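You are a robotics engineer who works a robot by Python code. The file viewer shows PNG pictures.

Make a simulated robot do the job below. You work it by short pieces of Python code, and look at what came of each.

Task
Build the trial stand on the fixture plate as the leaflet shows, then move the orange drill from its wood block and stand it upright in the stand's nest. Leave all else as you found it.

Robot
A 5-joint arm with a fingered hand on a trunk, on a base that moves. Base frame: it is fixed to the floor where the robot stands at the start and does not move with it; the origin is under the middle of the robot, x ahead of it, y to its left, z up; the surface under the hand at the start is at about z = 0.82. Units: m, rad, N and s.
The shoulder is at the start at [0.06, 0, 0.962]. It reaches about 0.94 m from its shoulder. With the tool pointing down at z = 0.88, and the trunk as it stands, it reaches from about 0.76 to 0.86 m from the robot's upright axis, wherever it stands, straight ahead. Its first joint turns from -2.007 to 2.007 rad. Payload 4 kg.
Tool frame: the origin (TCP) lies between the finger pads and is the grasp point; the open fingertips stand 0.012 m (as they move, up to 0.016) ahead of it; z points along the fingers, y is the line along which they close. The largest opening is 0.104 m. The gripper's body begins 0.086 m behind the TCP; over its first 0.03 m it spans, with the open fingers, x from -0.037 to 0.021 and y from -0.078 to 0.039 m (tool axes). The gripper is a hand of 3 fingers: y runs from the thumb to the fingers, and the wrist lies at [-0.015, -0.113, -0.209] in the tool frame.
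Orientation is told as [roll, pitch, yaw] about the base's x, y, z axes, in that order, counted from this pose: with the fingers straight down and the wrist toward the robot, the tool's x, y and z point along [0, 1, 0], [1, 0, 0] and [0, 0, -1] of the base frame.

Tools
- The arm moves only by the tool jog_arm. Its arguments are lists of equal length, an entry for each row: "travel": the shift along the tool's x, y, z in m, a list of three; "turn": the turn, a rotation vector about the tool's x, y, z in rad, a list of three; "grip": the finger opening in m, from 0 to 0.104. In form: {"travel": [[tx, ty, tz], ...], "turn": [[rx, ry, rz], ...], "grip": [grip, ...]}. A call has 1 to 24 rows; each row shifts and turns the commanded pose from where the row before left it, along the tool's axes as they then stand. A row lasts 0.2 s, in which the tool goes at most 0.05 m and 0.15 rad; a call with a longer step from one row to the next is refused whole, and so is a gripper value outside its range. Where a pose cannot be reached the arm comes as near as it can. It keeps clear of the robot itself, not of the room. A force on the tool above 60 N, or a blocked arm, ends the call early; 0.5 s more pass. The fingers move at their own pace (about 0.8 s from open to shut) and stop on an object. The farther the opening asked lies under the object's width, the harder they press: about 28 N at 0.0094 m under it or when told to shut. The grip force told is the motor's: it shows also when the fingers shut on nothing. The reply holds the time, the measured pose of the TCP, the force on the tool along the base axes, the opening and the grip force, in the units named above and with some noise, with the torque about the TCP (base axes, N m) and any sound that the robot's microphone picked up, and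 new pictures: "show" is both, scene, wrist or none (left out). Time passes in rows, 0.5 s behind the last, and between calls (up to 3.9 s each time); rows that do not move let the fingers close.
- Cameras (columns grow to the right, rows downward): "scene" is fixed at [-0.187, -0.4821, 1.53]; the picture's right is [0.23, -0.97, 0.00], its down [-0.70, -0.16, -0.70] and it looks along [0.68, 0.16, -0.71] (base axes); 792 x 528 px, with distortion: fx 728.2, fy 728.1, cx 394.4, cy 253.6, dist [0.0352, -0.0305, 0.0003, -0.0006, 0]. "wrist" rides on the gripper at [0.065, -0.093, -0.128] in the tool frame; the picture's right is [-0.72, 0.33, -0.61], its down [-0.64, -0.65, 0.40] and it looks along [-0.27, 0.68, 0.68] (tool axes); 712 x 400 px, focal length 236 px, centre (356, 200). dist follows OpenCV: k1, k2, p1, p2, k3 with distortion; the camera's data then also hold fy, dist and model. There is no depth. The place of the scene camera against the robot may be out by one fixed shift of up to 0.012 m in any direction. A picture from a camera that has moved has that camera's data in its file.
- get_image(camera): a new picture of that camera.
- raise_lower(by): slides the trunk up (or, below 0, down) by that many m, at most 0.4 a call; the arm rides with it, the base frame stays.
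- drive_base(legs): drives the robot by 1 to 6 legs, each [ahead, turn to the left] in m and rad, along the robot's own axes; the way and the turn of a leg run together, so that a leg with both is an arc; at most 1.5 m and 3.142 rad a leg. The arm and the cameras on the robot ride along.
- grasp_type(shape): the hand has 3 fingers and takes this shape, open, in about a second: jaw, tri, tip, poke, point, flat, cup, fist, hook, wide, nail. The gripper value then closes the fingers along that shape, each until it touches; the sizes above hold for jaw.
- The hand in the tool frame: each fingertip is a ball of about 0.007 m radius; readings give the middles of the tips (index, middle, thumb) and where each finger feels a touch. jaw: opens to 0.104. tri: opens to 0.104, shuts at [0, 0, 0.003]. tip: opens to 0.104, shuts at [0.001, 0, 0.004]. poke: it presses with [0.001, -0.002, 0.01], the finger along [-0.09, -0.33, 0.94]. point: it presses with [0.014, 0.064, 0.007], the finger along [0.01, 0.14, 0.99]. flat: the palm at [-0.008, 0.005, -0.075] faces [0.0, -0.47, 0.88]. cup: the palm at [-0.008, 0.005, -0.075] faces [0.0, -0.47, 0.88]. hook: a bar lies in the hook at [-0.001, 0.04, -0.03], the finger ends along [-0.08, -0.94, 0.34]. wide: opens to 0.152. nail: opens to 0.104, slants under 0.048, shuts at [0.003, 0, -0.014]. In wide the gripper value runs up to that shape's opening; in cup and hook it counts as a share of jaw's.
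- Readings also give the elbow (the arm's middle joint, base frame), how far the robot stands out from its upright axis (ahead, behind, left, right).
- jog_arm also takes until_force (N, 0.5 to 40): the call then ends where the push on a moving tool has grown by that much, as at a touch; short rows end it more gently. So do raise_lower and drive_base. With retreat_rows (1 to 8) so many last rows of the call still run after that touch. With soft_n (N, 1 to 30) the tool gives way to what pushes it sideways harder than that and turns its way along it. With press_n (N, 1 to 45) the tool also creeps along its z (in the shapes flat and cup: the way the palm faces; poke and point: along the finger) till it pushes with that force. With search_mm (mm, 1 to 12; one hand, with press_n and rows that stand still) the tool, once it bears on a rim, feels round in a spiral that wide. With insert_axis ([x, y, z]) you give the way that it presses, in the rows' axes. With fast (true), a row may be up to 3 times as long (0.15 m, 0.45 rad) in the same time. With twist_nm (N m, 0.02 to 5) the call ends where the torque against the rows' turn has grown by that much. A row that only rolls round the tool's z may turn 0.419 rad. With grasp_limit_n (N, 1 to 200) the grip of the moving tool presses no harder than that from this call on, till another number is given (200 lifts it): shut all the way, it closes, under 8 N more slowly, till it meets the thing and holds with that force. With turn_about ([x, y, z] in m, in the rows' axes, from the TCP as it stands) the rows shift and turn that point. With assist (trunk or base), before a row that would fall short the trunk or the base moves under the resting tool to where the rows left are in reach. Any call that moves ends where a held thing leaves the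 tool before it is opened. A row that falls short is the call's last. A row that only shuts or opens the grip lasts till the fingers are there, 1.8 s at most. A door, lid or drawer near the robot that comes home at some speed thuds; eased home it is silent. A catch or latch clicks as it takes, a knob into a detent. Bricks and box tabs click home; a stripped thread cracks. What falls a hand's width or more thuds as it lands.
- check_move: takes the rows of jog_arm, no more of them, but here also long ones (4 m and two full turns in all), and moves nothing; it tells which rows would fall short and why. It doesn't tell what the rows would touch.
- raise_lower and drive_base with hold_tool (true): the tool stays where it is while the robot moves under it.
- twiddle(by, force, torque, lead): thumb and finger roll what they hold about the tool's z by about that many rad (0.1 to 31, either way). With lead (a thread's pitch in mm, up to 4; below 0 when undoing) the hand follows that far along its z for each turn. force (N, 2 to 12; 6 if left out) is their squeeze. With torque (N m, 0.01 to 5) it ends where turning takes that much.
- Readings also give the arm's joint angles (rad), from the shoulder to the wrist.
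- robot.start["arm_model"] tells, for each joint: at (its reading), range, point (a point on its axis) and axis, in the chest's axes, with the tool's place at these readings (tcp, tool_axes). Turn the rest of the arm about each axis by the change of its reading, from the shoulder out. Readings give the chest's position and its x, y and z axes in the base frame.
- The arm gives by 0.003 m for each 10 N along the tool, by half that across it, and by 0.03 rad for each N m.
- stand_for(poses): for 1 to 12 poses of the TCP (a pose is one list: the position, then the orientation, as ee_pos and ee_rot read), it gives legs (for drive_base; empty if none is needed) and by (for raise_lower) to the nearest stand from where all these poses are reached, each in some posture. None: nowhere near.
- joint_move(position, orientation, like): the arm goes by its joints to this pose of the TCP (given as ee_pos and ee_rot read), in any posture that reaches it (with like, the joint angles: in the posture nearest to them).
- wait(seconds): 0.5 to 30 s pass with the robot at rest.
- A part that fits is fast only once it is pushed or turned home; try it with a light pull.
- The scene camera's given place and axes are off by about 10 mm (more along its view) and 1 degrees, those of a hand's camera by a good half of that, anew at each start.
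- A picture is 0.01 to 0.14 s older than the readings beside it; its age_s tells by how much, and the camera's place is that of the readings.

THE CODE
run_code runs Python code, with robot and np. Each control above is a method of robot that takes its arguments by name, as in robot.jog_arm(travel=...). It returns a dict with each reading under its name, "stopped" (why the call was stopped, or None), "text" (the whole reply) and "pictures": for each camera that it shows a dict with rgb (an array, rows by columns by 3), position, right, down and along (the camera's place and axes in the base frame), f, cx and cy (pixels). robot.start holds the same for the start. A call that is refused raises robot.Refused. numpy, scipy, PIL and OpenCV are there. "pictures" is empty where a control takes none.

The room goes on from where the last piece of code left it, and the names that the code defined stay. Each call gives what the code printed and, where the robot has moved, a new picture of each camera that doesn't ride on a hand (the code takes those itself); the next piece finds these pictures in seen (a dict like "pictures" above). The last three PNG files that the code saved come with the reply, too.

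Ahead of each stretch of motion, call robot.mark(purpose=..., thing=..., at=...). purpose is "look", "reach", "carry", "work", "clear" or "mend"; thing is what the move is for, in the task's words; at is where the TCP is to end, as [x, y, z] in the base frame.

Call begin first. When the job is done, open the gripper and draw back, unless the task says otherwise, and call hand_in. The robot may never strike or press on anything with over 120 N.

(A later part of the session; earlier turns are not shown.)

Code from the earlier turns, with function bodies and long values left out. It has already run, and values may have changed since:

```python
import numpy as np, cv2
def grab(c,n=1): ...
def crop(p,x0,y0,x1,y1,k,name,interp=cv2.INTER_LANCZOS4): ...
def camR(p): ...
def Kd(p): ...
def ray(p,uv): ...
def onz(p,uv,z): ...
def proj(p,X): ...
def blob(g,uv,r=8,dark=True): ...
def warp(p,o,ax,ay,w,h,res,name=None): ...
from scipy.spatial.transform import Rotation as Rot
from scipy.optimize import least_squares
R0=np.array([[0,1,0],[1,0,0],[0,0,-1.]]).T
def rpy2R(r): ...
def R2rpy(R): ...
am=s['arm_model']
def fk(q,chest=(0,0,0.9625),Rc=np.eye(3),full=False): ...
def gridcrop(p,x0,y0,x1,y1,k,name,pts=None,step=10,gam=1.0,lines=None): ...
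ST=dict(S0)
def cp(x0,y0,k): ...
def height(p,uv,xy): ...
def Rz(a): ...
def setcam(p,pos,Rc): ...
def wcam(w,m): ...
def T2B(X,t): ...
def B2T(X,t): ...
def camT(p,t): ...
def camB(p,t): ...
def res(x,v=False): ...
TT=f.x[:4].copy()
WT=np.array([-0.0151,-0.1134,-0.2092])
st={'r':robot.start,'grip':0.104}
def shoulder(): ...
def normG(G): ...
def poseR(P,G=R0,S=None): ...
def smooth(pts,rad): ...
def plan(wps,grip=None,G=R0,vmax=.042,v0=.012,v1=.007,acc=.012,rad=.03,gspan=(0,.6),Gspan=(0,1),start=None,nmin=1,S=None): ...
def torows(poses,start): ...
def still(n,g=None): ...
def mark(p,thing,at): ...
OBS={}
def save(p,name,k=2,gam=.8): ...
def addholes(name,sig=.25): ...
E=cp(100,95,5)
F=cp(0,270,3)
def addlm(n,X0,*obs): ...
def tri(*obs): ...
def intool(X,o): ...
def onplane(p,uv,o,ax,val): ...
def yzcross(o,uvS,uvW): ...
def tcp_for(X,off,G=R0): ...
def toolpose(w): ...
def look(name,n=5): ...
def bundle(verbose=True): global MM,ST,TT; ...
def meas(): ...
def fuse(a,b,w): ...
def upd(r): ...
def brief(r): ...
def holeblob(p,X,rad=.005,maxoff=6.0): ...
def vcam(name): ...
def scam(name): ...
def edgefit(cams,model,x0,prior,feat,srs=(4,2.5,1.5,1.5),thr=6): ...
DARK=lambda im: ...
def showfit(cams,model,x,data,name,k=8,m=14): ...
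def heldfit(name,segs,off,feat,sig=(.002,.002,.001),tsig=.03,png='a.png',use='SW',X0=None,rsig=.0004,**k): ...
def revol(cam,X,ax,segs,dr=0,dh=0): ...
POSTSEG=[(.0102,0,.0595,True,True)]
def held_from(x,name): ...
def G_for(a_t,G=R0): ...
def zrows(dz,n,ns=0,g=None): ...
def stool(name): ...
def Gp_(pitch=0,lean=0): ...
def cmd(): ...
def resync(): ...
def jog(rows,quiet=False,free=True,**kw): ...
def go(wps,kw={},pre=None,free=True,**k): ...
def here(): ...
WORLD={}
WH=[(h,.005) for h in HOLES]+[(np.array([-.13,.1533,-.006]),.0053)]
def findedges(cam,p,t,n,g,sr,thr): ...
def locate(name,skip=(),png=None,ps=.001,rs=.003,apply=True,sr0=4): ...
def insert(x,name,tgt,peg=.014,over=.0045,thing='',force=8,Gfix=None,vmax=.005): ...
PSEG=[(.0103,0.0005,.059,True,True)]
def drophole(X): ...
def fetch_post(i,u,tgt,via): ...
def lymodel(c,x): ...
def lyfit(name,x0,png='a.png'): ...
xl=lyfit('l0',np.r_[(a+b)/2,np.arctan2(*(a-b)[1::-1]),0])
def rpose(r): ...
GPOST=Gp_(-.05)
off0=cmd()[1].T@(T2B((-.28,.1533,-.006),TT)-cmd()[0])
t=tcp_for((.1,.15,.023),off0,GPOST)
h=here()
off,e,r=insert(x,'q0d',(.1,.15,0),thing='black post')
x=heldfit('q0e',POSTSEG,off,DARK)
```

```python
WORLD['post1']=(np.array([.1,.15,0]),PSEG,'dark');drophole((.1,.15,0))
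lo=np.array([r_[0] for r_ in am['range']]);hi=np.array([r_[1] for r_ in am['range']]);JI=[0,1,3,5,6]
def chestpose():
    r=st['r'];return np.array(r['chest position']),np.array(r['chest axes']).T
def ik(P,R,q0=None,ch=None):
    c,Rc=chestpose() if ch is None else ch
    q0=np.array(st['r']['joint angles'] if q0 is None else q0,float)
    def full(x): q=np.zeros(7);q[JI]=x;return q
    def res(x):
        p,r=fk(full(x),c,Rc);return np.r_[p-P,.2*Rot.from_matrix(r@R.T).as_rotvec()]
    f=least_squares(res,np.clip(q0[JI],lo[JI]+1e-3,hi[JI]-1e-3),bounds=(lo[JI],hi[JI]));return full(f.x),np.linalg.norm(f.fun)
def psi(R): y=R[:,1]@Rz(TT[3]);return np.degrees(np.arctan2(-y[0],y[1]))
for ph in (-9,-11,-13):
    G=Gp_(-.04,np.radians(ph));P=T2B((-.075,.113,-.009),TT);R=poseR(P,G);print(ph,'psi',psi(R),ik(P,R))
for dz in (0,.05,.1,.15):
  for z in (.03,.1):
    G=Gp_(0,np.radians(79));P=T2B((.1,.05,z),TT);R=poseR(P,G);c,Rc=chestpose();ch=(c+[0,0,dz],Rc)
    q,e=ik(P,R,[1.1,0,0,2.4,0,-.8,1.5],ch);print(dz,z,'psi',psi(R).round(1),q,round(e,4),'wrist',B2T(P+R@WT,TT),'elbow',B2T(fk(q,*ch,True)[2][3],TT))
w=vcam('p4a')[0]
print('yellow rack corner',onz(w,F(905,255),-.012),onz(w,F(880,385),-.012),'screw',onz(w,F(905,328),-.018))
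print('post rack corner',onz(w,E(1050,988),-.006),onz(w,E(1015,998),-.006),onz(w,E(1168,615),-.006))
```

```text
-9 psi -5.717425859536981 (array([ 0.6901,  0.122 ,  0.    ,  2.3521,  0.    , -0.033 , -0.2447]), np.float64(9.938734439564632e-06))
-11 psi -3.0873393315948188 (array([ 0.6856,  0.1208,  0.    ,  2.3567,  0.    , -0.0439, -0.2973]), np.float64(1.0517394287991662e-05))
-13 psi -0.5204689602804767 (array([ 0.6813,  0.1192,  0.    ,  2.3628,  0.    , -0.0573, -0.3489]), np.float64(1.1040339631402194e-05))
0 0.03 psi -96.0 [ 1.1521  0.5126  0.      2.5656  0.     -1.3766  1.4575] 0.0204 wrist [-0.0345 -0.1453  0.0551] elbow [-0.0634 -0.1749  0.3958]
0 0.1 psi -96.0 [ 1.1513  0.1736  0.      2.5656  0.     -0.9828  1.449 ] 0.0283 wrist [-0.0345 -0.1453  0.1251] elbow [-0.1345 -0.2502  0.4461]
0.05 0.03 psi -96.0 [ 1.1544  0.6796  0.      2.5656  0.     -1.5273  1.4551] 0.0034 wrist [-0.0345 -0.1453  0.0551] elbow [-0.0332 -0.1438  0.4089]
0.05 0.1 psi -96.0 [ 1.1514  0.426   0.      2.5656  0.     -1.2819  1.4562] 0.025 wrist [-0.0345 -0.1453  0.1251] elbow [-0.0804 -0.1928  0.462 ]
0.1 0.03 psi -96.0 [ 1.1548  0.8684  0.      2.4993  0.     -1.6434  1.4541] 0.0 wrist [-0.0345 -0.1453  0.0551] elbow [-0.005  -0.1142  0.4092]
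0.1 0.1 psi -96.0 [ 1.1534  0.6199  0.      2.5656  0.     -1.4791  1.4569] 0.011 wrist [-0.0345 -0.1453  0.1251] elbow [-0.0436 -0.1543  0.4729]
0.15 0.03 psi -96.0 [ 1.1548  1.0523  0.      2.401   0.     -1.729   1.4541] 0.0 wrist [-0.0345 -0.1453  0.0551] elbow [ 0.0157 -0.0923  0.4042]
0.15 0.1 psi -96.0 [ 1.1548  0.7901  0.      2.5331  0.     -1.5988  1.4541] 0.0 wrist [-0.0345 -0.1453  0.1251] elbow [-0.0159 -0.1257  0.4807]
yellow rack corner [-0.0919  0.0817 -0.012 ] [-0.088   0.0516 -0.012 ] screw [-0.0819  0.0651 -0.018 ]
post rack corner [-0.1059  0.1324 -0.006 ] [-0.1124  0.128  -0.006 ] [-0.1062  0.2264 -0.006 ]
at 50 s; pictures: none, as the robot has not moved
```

```python
mark('clear','black post',here()+[0,0,.05])
r=jog(still(1,.032),free=False,quiet=True)
h=here()
mark('mend','fallen black post',(-.254,.109,-.009))
r=go([(h[0],h[1],.112),(-.10,.11,.10),(-.254,.108,.06)],G=R0,Gspan=(.15,.7),rad=[.025,.08])
r=upd(robot.grasp_type(shape='poke'));st['grip']=float(np.clip(r['gripper_width'],0,.104));brief(r);print(r['fingertips'])
o=look('k0');locate('k0');save(o['W'],'a.png');gridcrop(o['S'],170,120,330,280,6,'b.png',gam=.7);
xl=lyfit('k0',xl,'c.png')
```

```text
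t 55.1 stop None T [-0.2536  0.108   0.0594] tilt [-0.001  0.003] F [0.7, -0.3, -0.7] w 0.0312 0.2
    meas-plan [ 0.5  0.  -0.8] [-0.     0.006  0.002]
t 56.7 stop None T [-0.2541  0.1079  0.0593] tilt [-0.     0.005] F [0.3, 0.5, -1.2] w 0.0 0.0
[[0.0028, -0.0038, 0.0026], [-0.009, -0.0023, -0.0449], [0.0148, 0.0041, -0.0368]]
locate k0 dT mm [ 0.5 -0.   0.8] rot [-0.     -0.0017 -0.0012] edges 208 / 219 holes 3 0.32 TCP [-0.2536  0.1079  0.06  ]
[-0.1973  0.1065 -0.0122 -0.0605  0.0003] [0.0001 0.0001 0.0002 0.0027 0.    ]
at 57 s; pictures: scene, a.png, b.png, c.png
```

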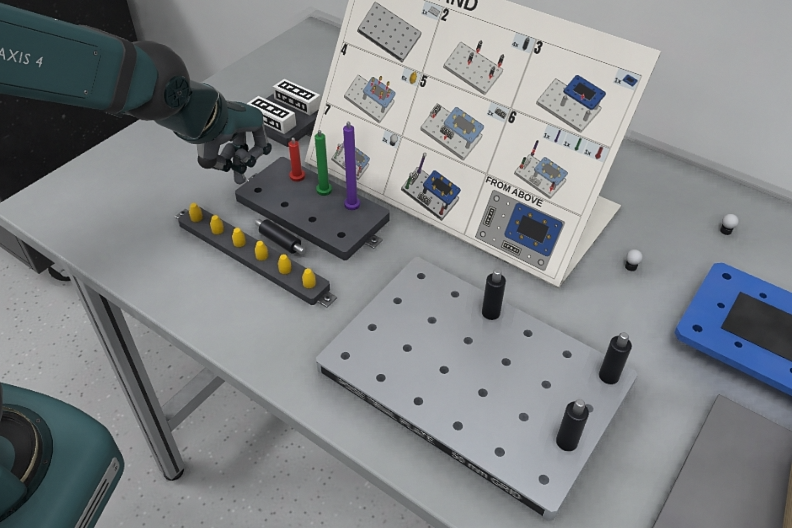

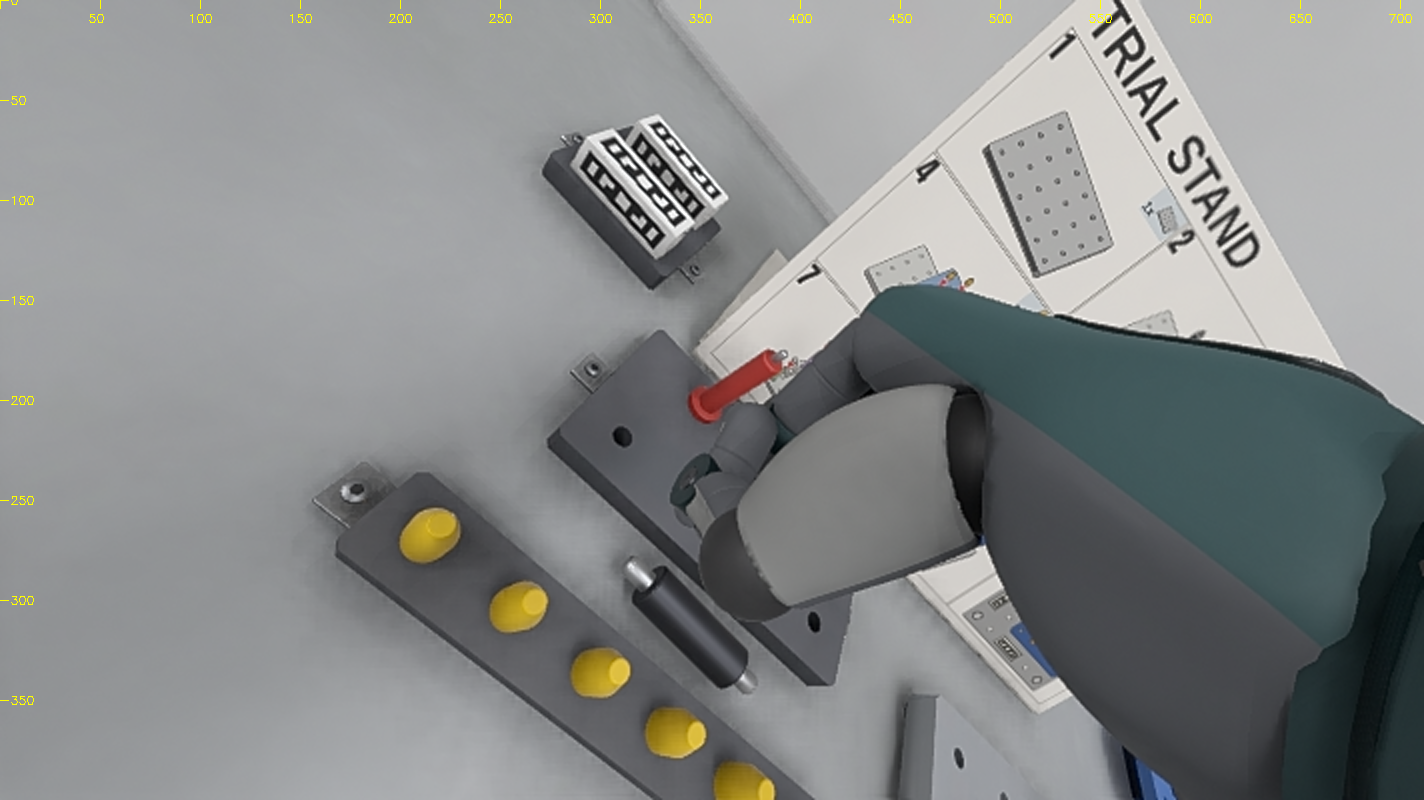

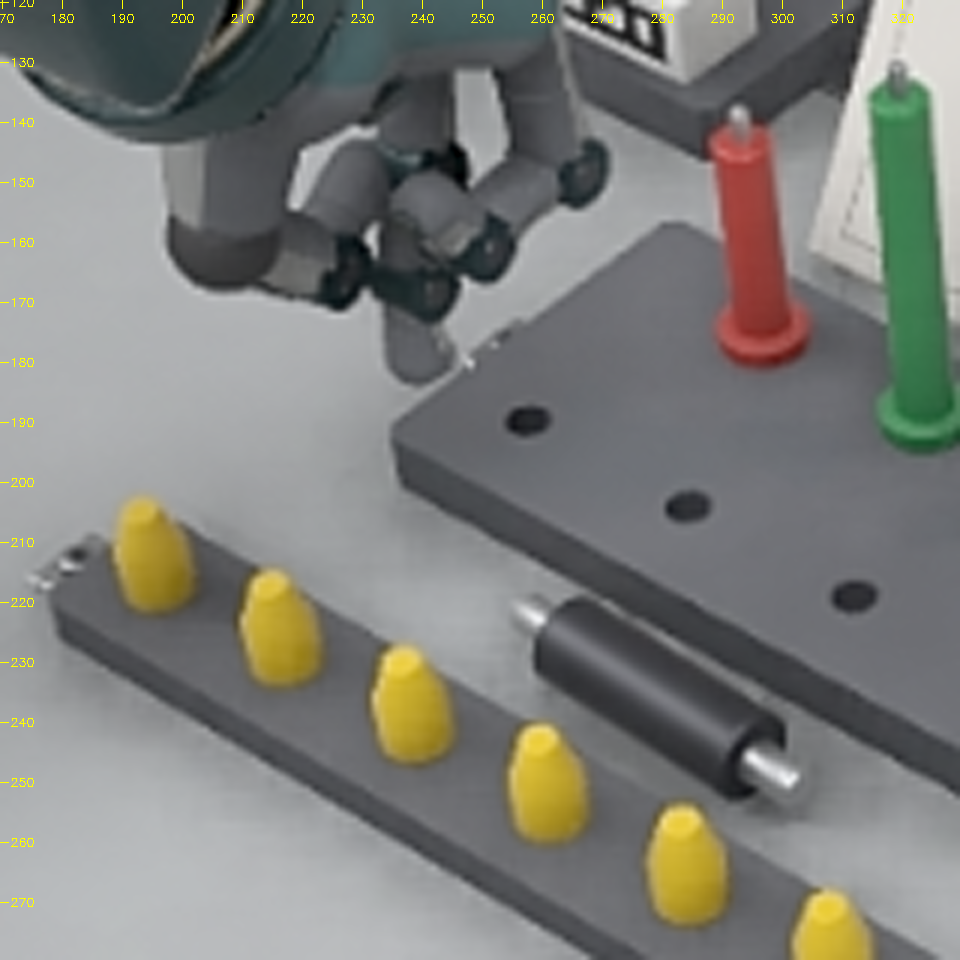

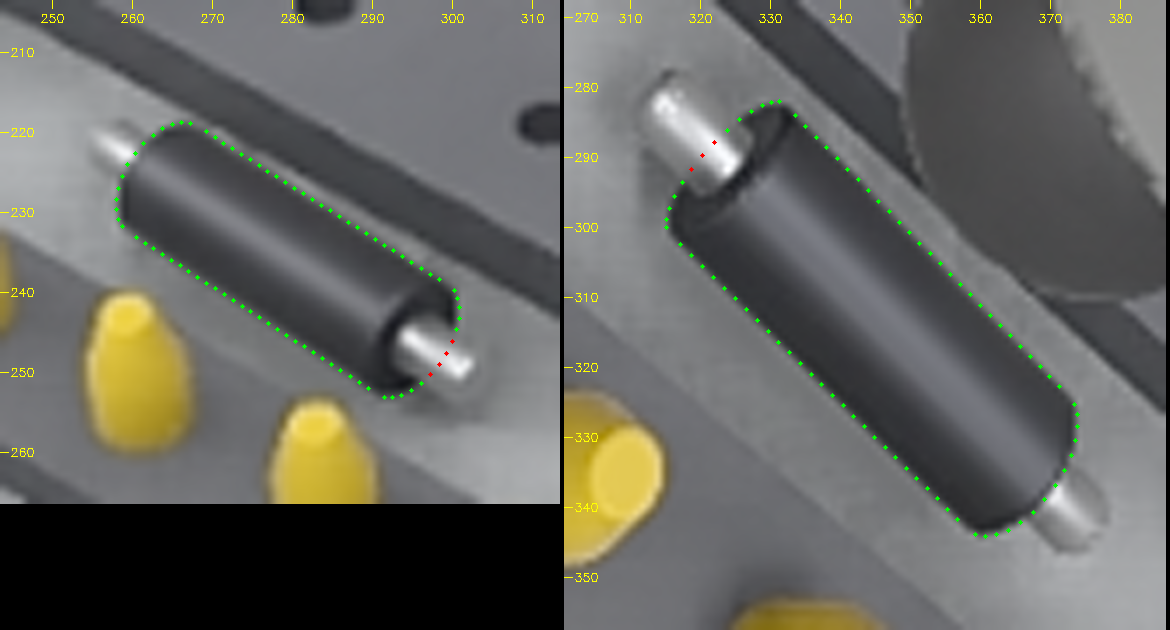

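```python
FT=np.array([.0026,-.0035,.003])
ax=np.array([np.cos(xl[3]),np.sin(xl[3]),0]);e0=xl[:3]-ax*.051;e0[2]=-.012
p0=tcp_for(e0-ax*.007,FT);p1=tcp_for(e0,FT);p2=tcp_for((e0[0]+.06,.1115,-.012),FT)
r=go([p0+[0,0,.025],p0],rad=.01,vmax=.025,v1=.005)
o=look('k1',3);locate('k1');P,R=vcam('k1')[1];print('tip',B2T(P+R@FT,TT),'want',e0-ax*.007,r['fingertips'][0])
r=go([p1,p2],rad=.004,vmax=.005,v0=.004,v1=.003,kw=dict(until_force=5))
o=look('k2');locate('k2');P,R=vcam('k2')[1];print('tip',B2T(P+R@FT,TT))
xl2=lyfit('k2',xl+[.06,.002,0,0,0],'c.png');gridcrop(o['S'],230,160,400,310,6,'b.png',gam=.7);
```

```text
t 58.2 stop None T [-0.2534  0.1137 -0.0089] tilt [ 0.003 -0.001] F [0.1, 0.3, -0.4] w 0.0 0.0
    meas-plan [-0.6  0.1  0.1] [ 0.004 -0.002 -0.003]
locate k1 dT mm [0.5 0.1 0.6] rot [ 0.0015 -0.0025 -0.0028] edges 145 / 178 holes 2 0.41 TCP [-0.2529  0.1139 -0.0083]
tip [-0.2552  0.1102 -0.0113] want [-0.2552  0.11   -0.012 ] [0.0018, 0.0003, 0.003]
t 61.4 stop None T [-0.1862  0.1149 -0.0095] tilt [ 0.    -0.001] F [-0.5, -0.1, -1.3] w 0.0 0.0
    meas-plan [-1.1  0.2 -0.8] [-0.    -0.002  0.004]
locate k2 dT mm [ 0.5  0.4 -0.1] rot [-0.0002 -0.0016  0.0003] edges 275 / 424 holes 4 0.41 TCP [-0.1856  0.1153 -0.0096]
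tip [-0.1884  0.112  -0.0126]
[-0.1397  0.1108 -0.0113 -0.0348  0.0011] [0.0004 0.0003 0.0004 0.0088 0.0001]
at 61 s; pictures: scene, c.png, b.png
```

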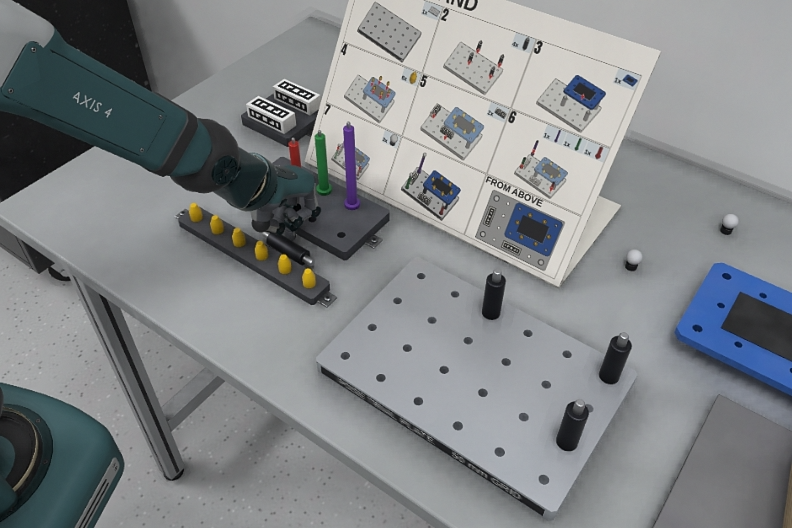

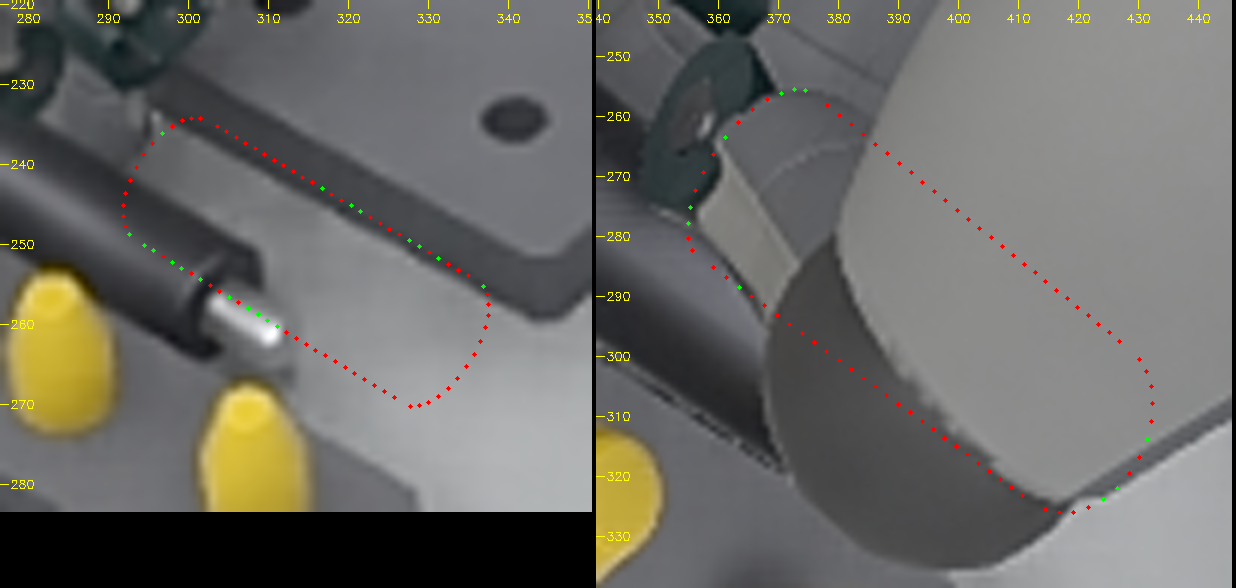

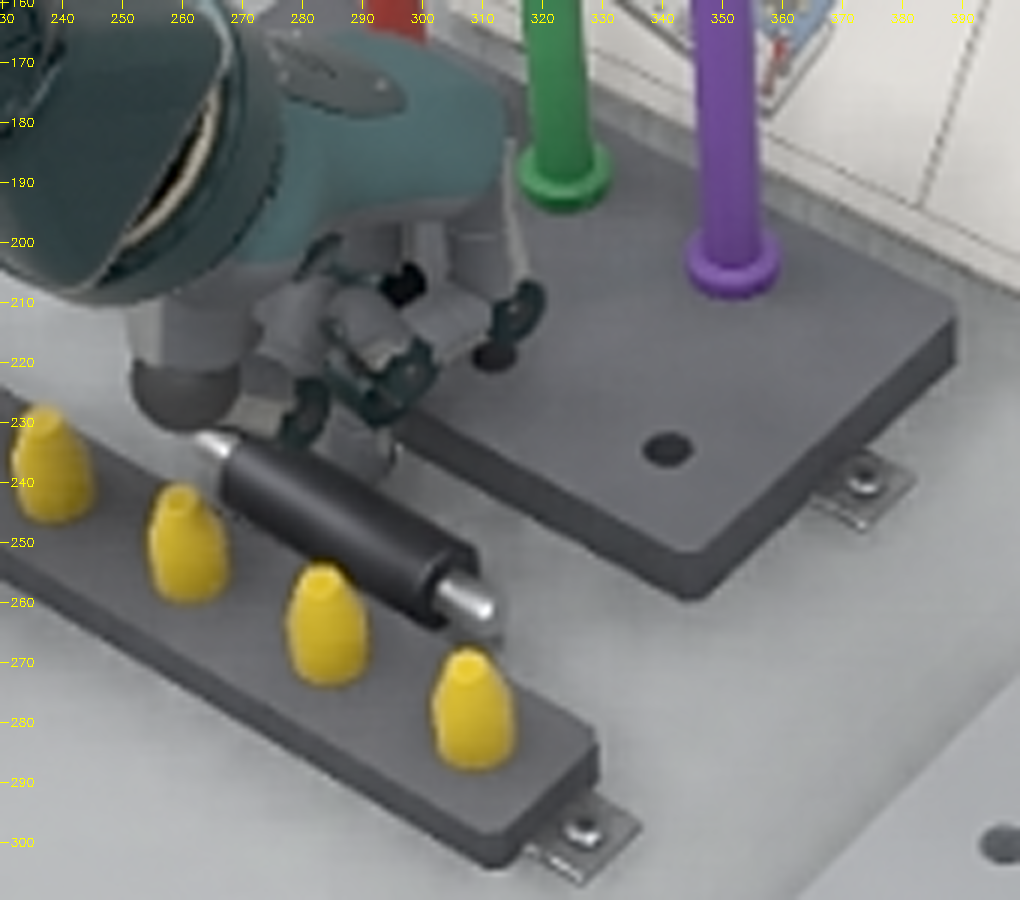

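```python
o=look('k2',8);locate('k2');P,R=vcam('k2')[1]
c4=cp(230,160,6)
a=onz(ST,c4(450,590),-.012);b=onz(ST,c4(243,478),-.012);print(a,b)
def lyfit(name,x0,png='a.png',use='SW'):
    cams=[c for c,n in((scam(name),'S'),(vcam(name)[0],'W')) if n in use];x0=np.array(x0,float)
    def model(c,x):
        ax=np.array([np.cos(x[3]),np.sin(x[3]),0]);sg=1 if (c['position']-x[:3])@ax>0 else -1
        return revol(c,x[:3],ax*sg,[(.0103,-.0295,.0295,True,True)],x[4],0)
    x,data,sd=edgefit(cams,model,x0,lambda x:np.r_[(x[:2]-x0[:2])/.003,(x[2]+.012)/.0002,(x[4]-.0003)/.0002],DARK);showfit(cams,model,x,data,png);print(x,sd);return x
xl=lyfit('k2',np.r_[(a+b)/2,np.arctan2(*(a-b)[1::-1]),0],'c.png','S')
print(o['r']['fingertips'],OBS['k1']['r']['fingertips'])
FT=np.array([.0017,.0003,.0032]);print('tip',B2T(P+R@FT,TT))
gridcrop(o['S'],265,215,315,255,18,'b.png',proj(ST,B2T(P+R@FT,TT)),gam=.7,step=5);
```

```text
locate k2 dT mm [0. 0. 0.] rot [-0.0001 -0.0009  0.    ] edges 283 / 424 holes 4 0.38 TCP [-0.1856  0.1153 -0.0095]
[-0.1438  0.0956 -0.012 ] [-0.2027  0.0943 -0.012 ]
[-0.1739  0.0967 -0.012  -0.0283 -0.    ] [0.0003 0.0002 0.0002 0.0058 0.0001]
[[0.0018, 0.0003, 0.003], [-0.009, -0.0043, -0.0472], [0.006, -0.0038, -0.041]] [[0.0018, 0.0003, 0.003], [-0.009, -0.0043, -0.0472], [0.006, -0.0038, -0.041]]
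tip [-0.1873  0.1158 -0.0127]
at 61 s; pictures: c.png, b.png
```

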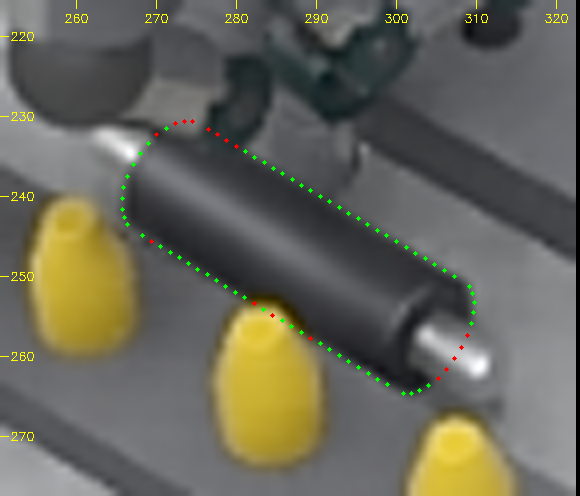

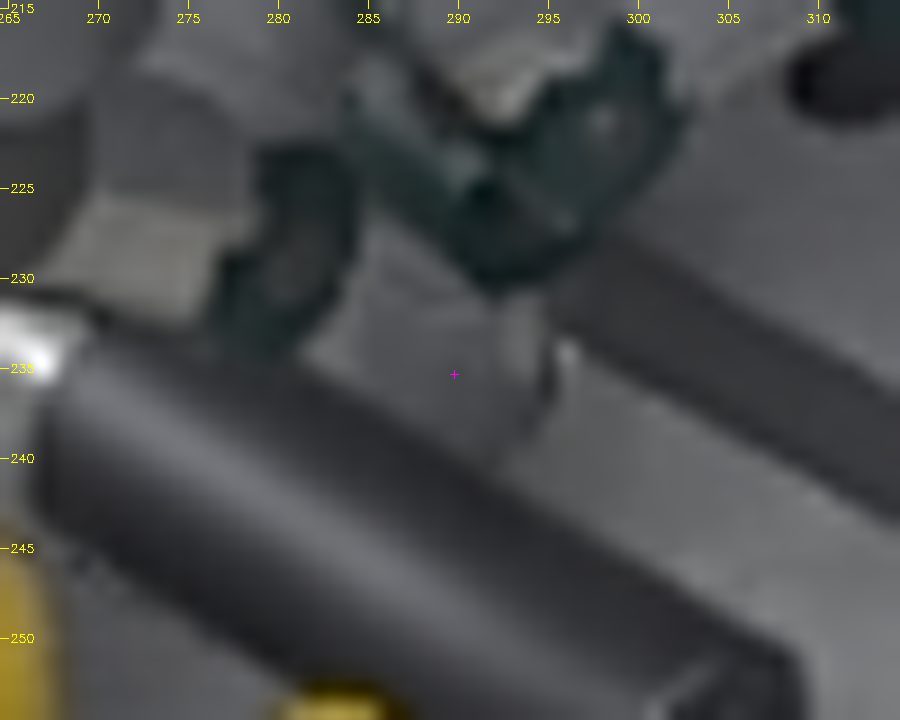

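```python
w=vcam('k2')[0];o=OBS['k2']
print('thumb MCP',intool(tri((ST,(260.5,222.5)),(w,(399,304))),o),'IP',intool(tri((ST,(279,228)),(w,(359,263))),o))
ax=np.array([np.cos(-.02),np.sin(-.02),0]);e0=xl[:3]-ax*.051;e0[2]=-.0118
h=here()
p0=tcp_for(e0-ax*.007,FT)
r=go([(p0[0]-.004,h[1]+.001,p0[2]),p0+[-.004,0,0],p0],rad=[.012,.003],vmax=.02,v1=.004)
o=look('k3',5);locate('k3');P,R=vcam('k3')[1];print('tip',B2T(P+R@FT,TT),r['fingertips'][0])
xl=lyfit('k3',xl,'c.png');gridcrop(o['S'],230,190,340,280,9,'b.png',gam=.7);gridcrop(o['W'],290,210,410,330,8,'a.png',gam=.7);
```

```text
thumb MCP [-0.0004 -0.0442 -0.0547] IP [ 0.003  -0.0155 -0.02  ]
t 62.8 stop None T [-0.2308  0.0977 -0.0092] tilt [0.001 0.   ] F [0.2, 1.1, -0.9] w 0.0 0.0
    meas-plan [-0.9  0.1 -0.9] [ 0.001 -0.     0.001]
locate k3 dT mm [0.7 0.  0.4] rot [ 0.0009 -0.0015 -0.0016] edges 241 / 302 holes 3 0.34 TCP [-0.23    0.0977 -0.0088]
tip [-0.2318  0.0979 -0.012 ] [0.0018, 0.0003, 0.003]
[-0.1742  0.097  -0.0124 -0.0348  0.0001] [0.0001 0.0001 0.0001 0.0041 0.0001]
at 63 s; pictures: scene, c.png, b.png, a.png
```

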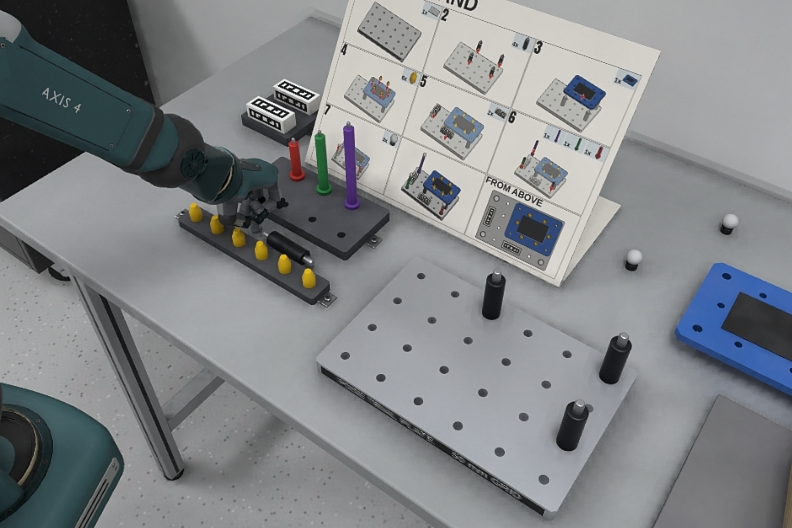

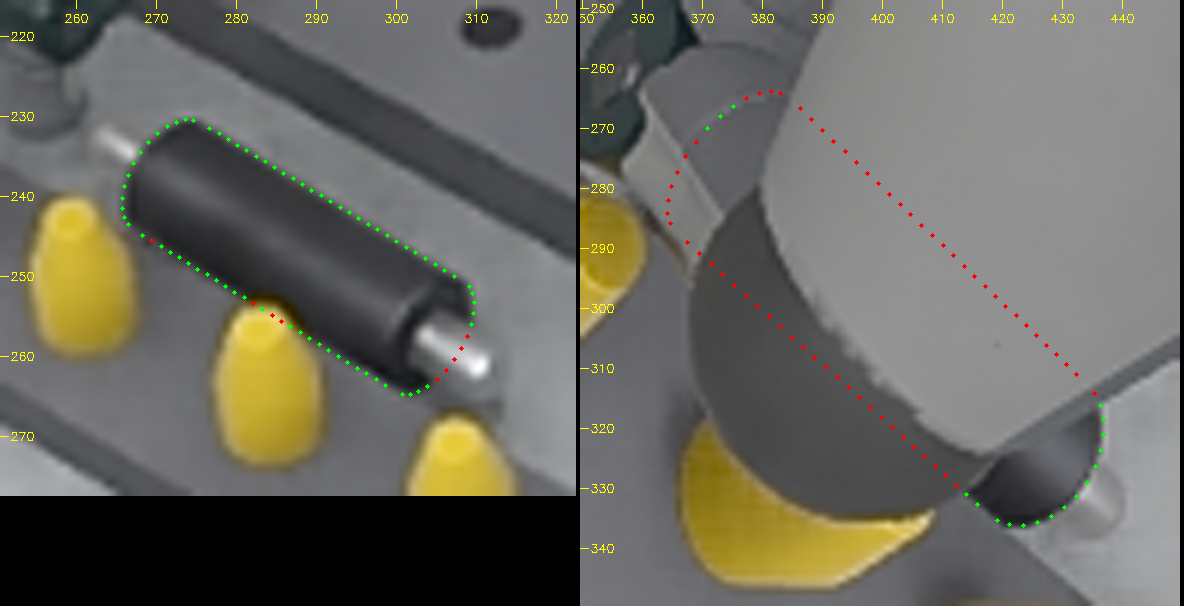

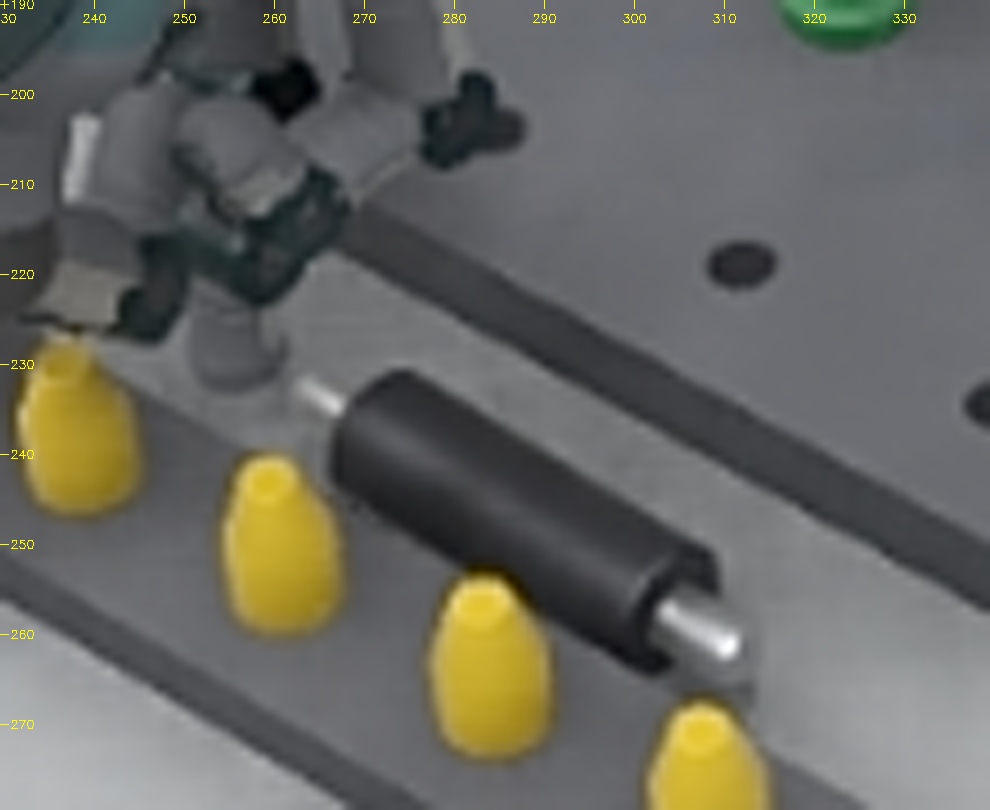

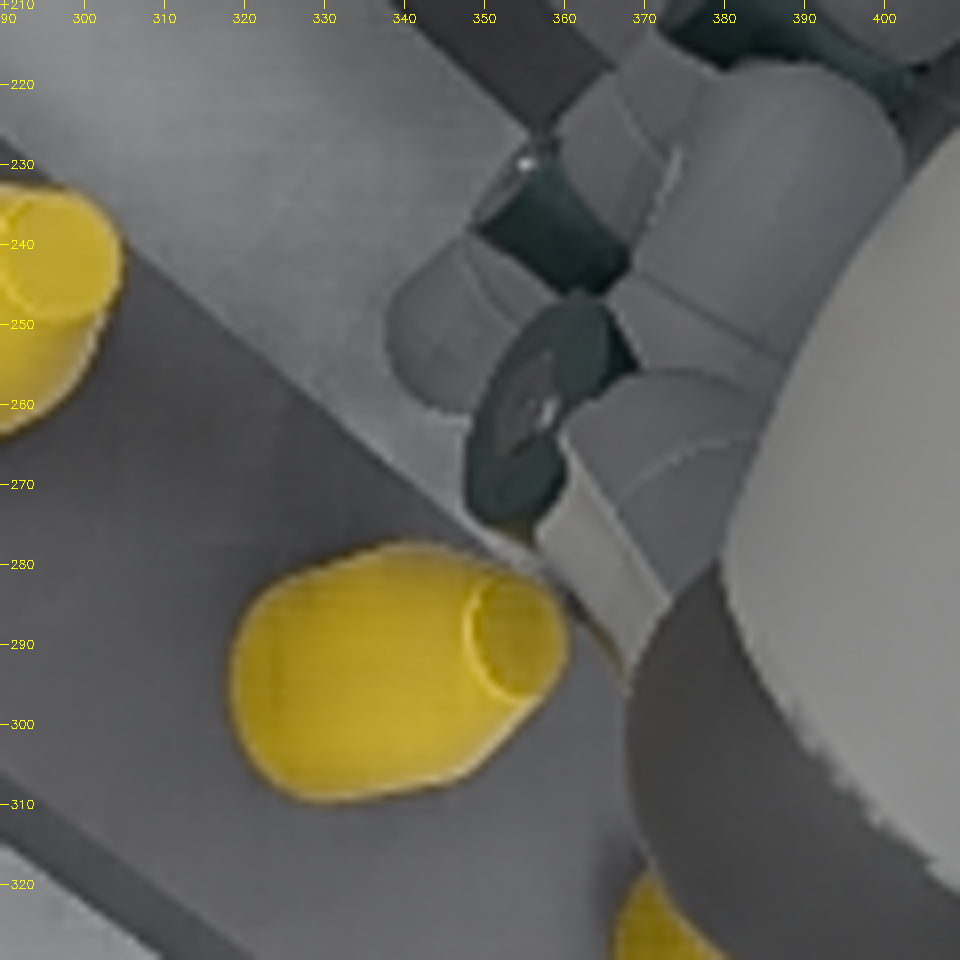

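```python
p1=tcp_for((-.225,.0985,-.0116),FT);p2=tcp_for((-.185,.0992,-.0116),FT)
r=go([p1,p2],rad=.004,vmax=.005,v0=.004,v1=.003,kw=dict(until_force=5))
o=look('k4');locate('k4');P,R=vcam('k4')[1];print('tip',B2T(P+R@FT,TT))
xl2=lyfit('k4',xl+[.04,.001,0,0,0],'c.png','S');gridcrop(o['S'],250,200,380,310,8,'b.png',gam=.7);
```

```text
t 65.3 stop None T [-0.1839  0.0991 -0.008 ] tilt [-0.  0.] F [-0.1, -0.5, -0.6] w 0.0 0.0
    meas-plan [-0.9  0.5  0.6] [0.    0.001 0.003]
locate k4 dT mm [ 0.5 -0.1 -0.1] rot [ 0.0001 -0.0007  0.0008] edges 332 / 423 holes 5 0.36 TCP [-0.1834  0.099  -0.0081]
tip [-0.1851  0.0994 -0.0113]
[-0.1352  0.096  -0.012  -0.0413 -0.0003] [0.0002 0.0002 0.0002 0.0099 0.0001]
at 65 s; pictures: scene, c.png, b.png
```

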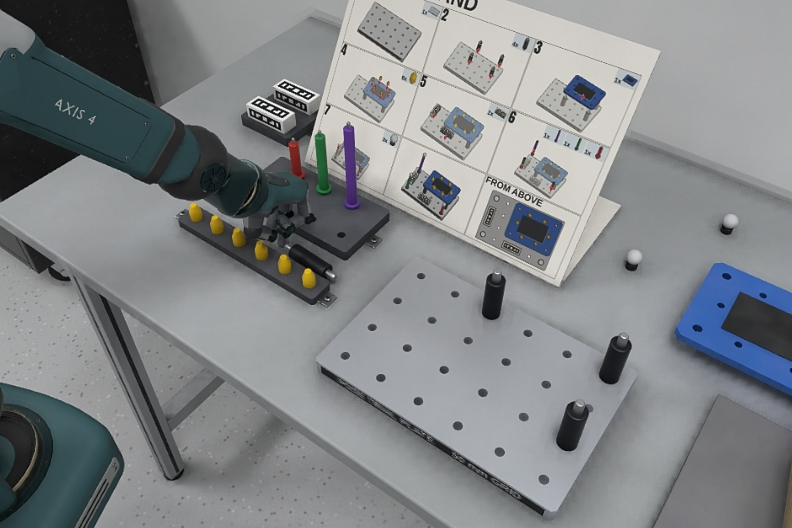

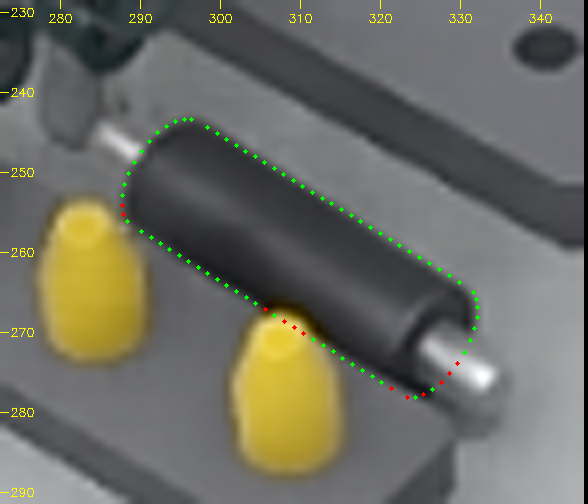

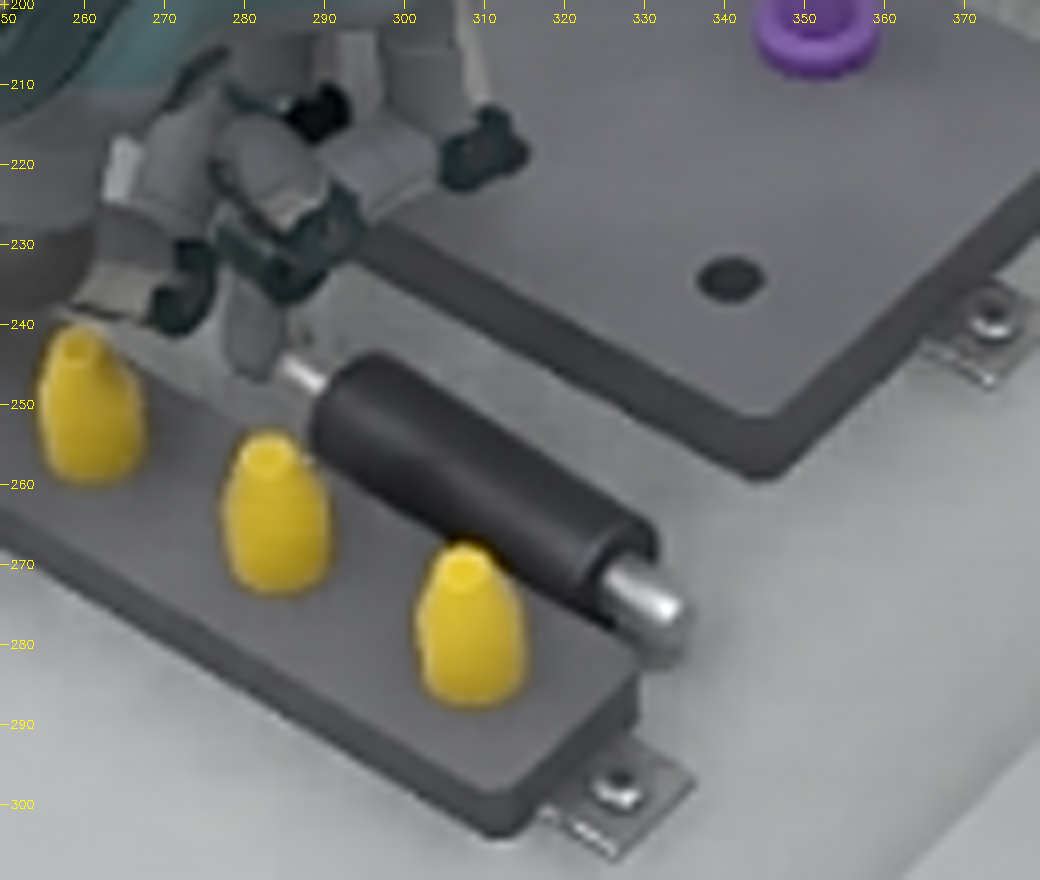

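```python
p2=tcp_for((-.1228,.0990,-.0116),FT)
r=go([p2],vmax=.005,v0=.004,v1=.003,kw=dict(until_force=5))
o=look('k5');locate('k5');P,R=vcam('k5')[1];print('tip',B2T(P+R@FT,TT))
xl=lyfit('k5',xl2+[.062,-.001,0,0,0],'c.png','S');gridcrop(o['S'],270,220,400,330,8,'b.png',gam=.7);
```

```text
t 68.3 stop None T [-0.1212  0.0984 -0.0081] tilt [0.001 0.002] F [0.7, -0.6, 0.4] w 0.0 0.1
    meas-plan [-0.1  0.1  0.4] [0.004 0.002 0.001]
locate k5 dT mm [-0.1 -0.1  0.7] rot [ 0.0002 -0.0051  0.0005] edges 194 / 332 holes 8 0.14 TCP [-0.1214  0.0983 -0.0074]
tip [-0.123   0.099  -0.0106]
[-0.0751  0.095  -0.0159 -0.1015  0.0003] [0.0016 0.0018 0.0027 0.0046 0.0001]
at 68 s; pictures: scene, c.png, b.png
```

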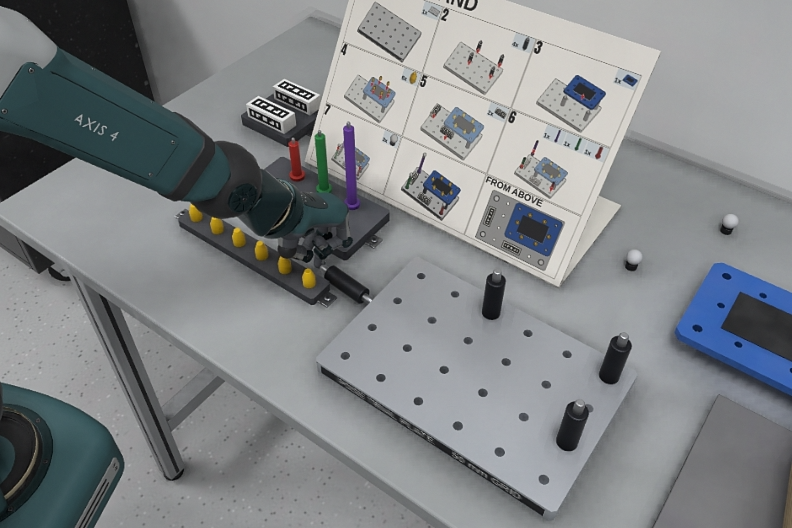

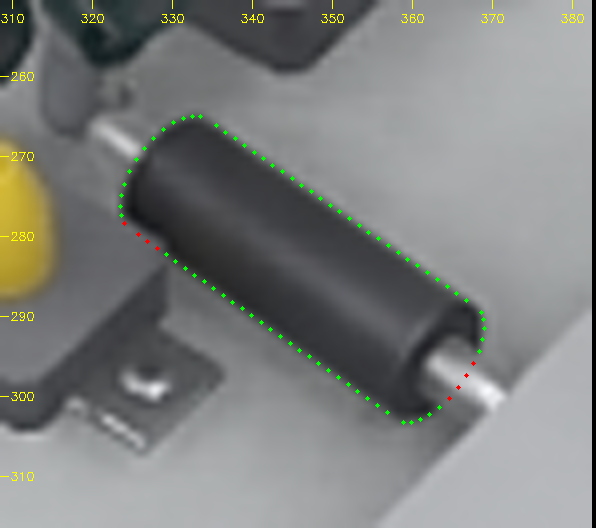

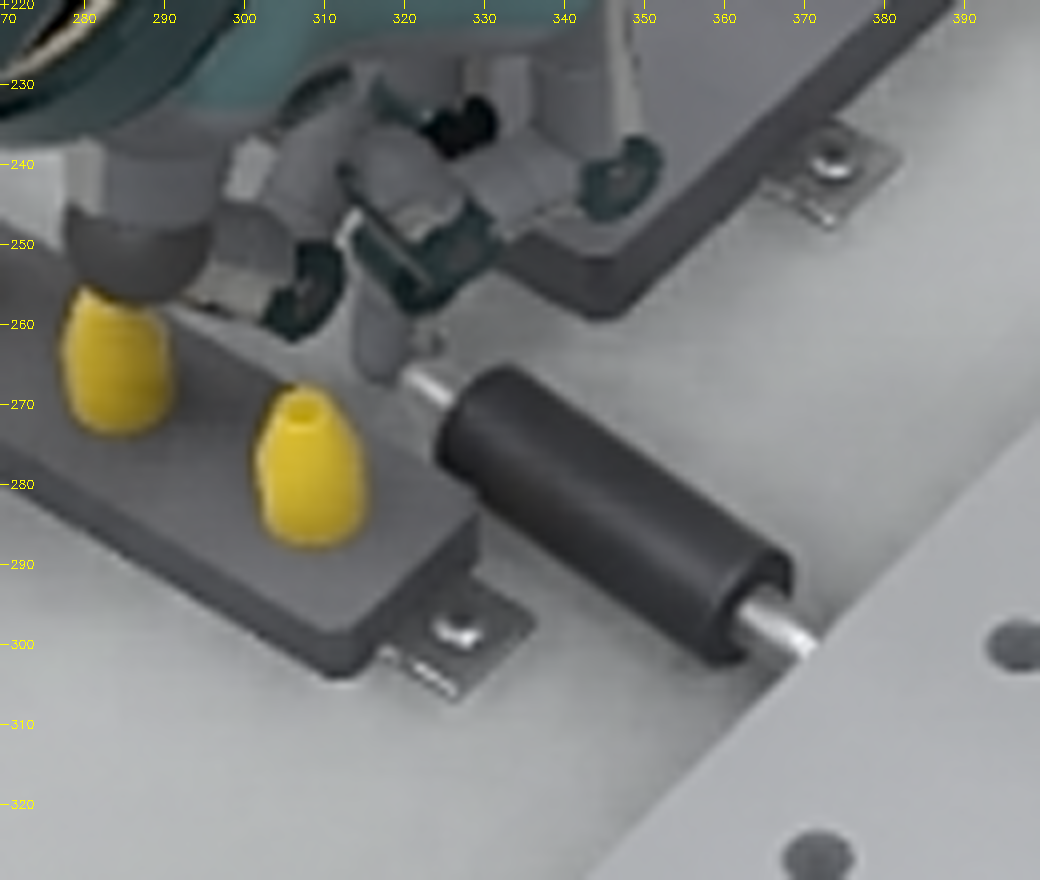

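```python
def G_psi(Xt,psi_deg,pitch=0,S=None,lim=60):
    from scipy.optimize import brentq
    P=T2B(Xt,TT)
    ph=brentq(lambda ph:((psi(poseR(P,Gp_(pitch,ph),S))-psi_deg+180)%360-180),-np.radians(lim),np.radians(lim));return Gp_(pitch,ph),np.degrees(ph)
Xl=np.array([-.0725,.092,-.012])
GL,ph=G_psi(Xl,np.degrees(-.10),-.04);print(ph)
h=here()
r=go([h+[-.003,0,.004],h+[-.002,0,.05],(Xl[0]-.01,Xl[1],.058)],G=GL,Gspan=(.4,1),rad=[.002,.03],v0=.006)
r=upd(robot.grasp_type(shape='tri'));st['grip']=.104;brief(r)
o=look('k6');locate('k6')
xl=lyfit('k6',np.r_[Xl,-.1,.0003],'c.png');save(o['W'],'a.png')
```

```text
-9.829604724345236
t 70.0 stop None T [-0.0826  0.0913  0.0565] tilt [-0.17  -0.039] F [-0.4, 0.5, -0.5] w 0.0 0.1
    meas-plan [-0.1 -0.8 -1.7] [ 0.003 -0.    -0.001]
t 70.9 stop None T [-0.0824  0.0911  0.0563] tilt [-0.168 -0.038] F [0.8, -0.8, 0.1] w 0.0932 0.1
locate k6 dT mm [ 0.5 -0.1  1.3] rot [ 0.0006 -0.0029 -0.0005] edges 376 / 497 holes 10 0.17 TCP [-0.0819  0.091   0.0576]
[-0.0727  0.0927 -0.0123 -0.1011  0.0004] [0.0001 0.0001 0.0002 0.0029 0.    ]
at 71 s; pictures: scene, c.png, a.png
```

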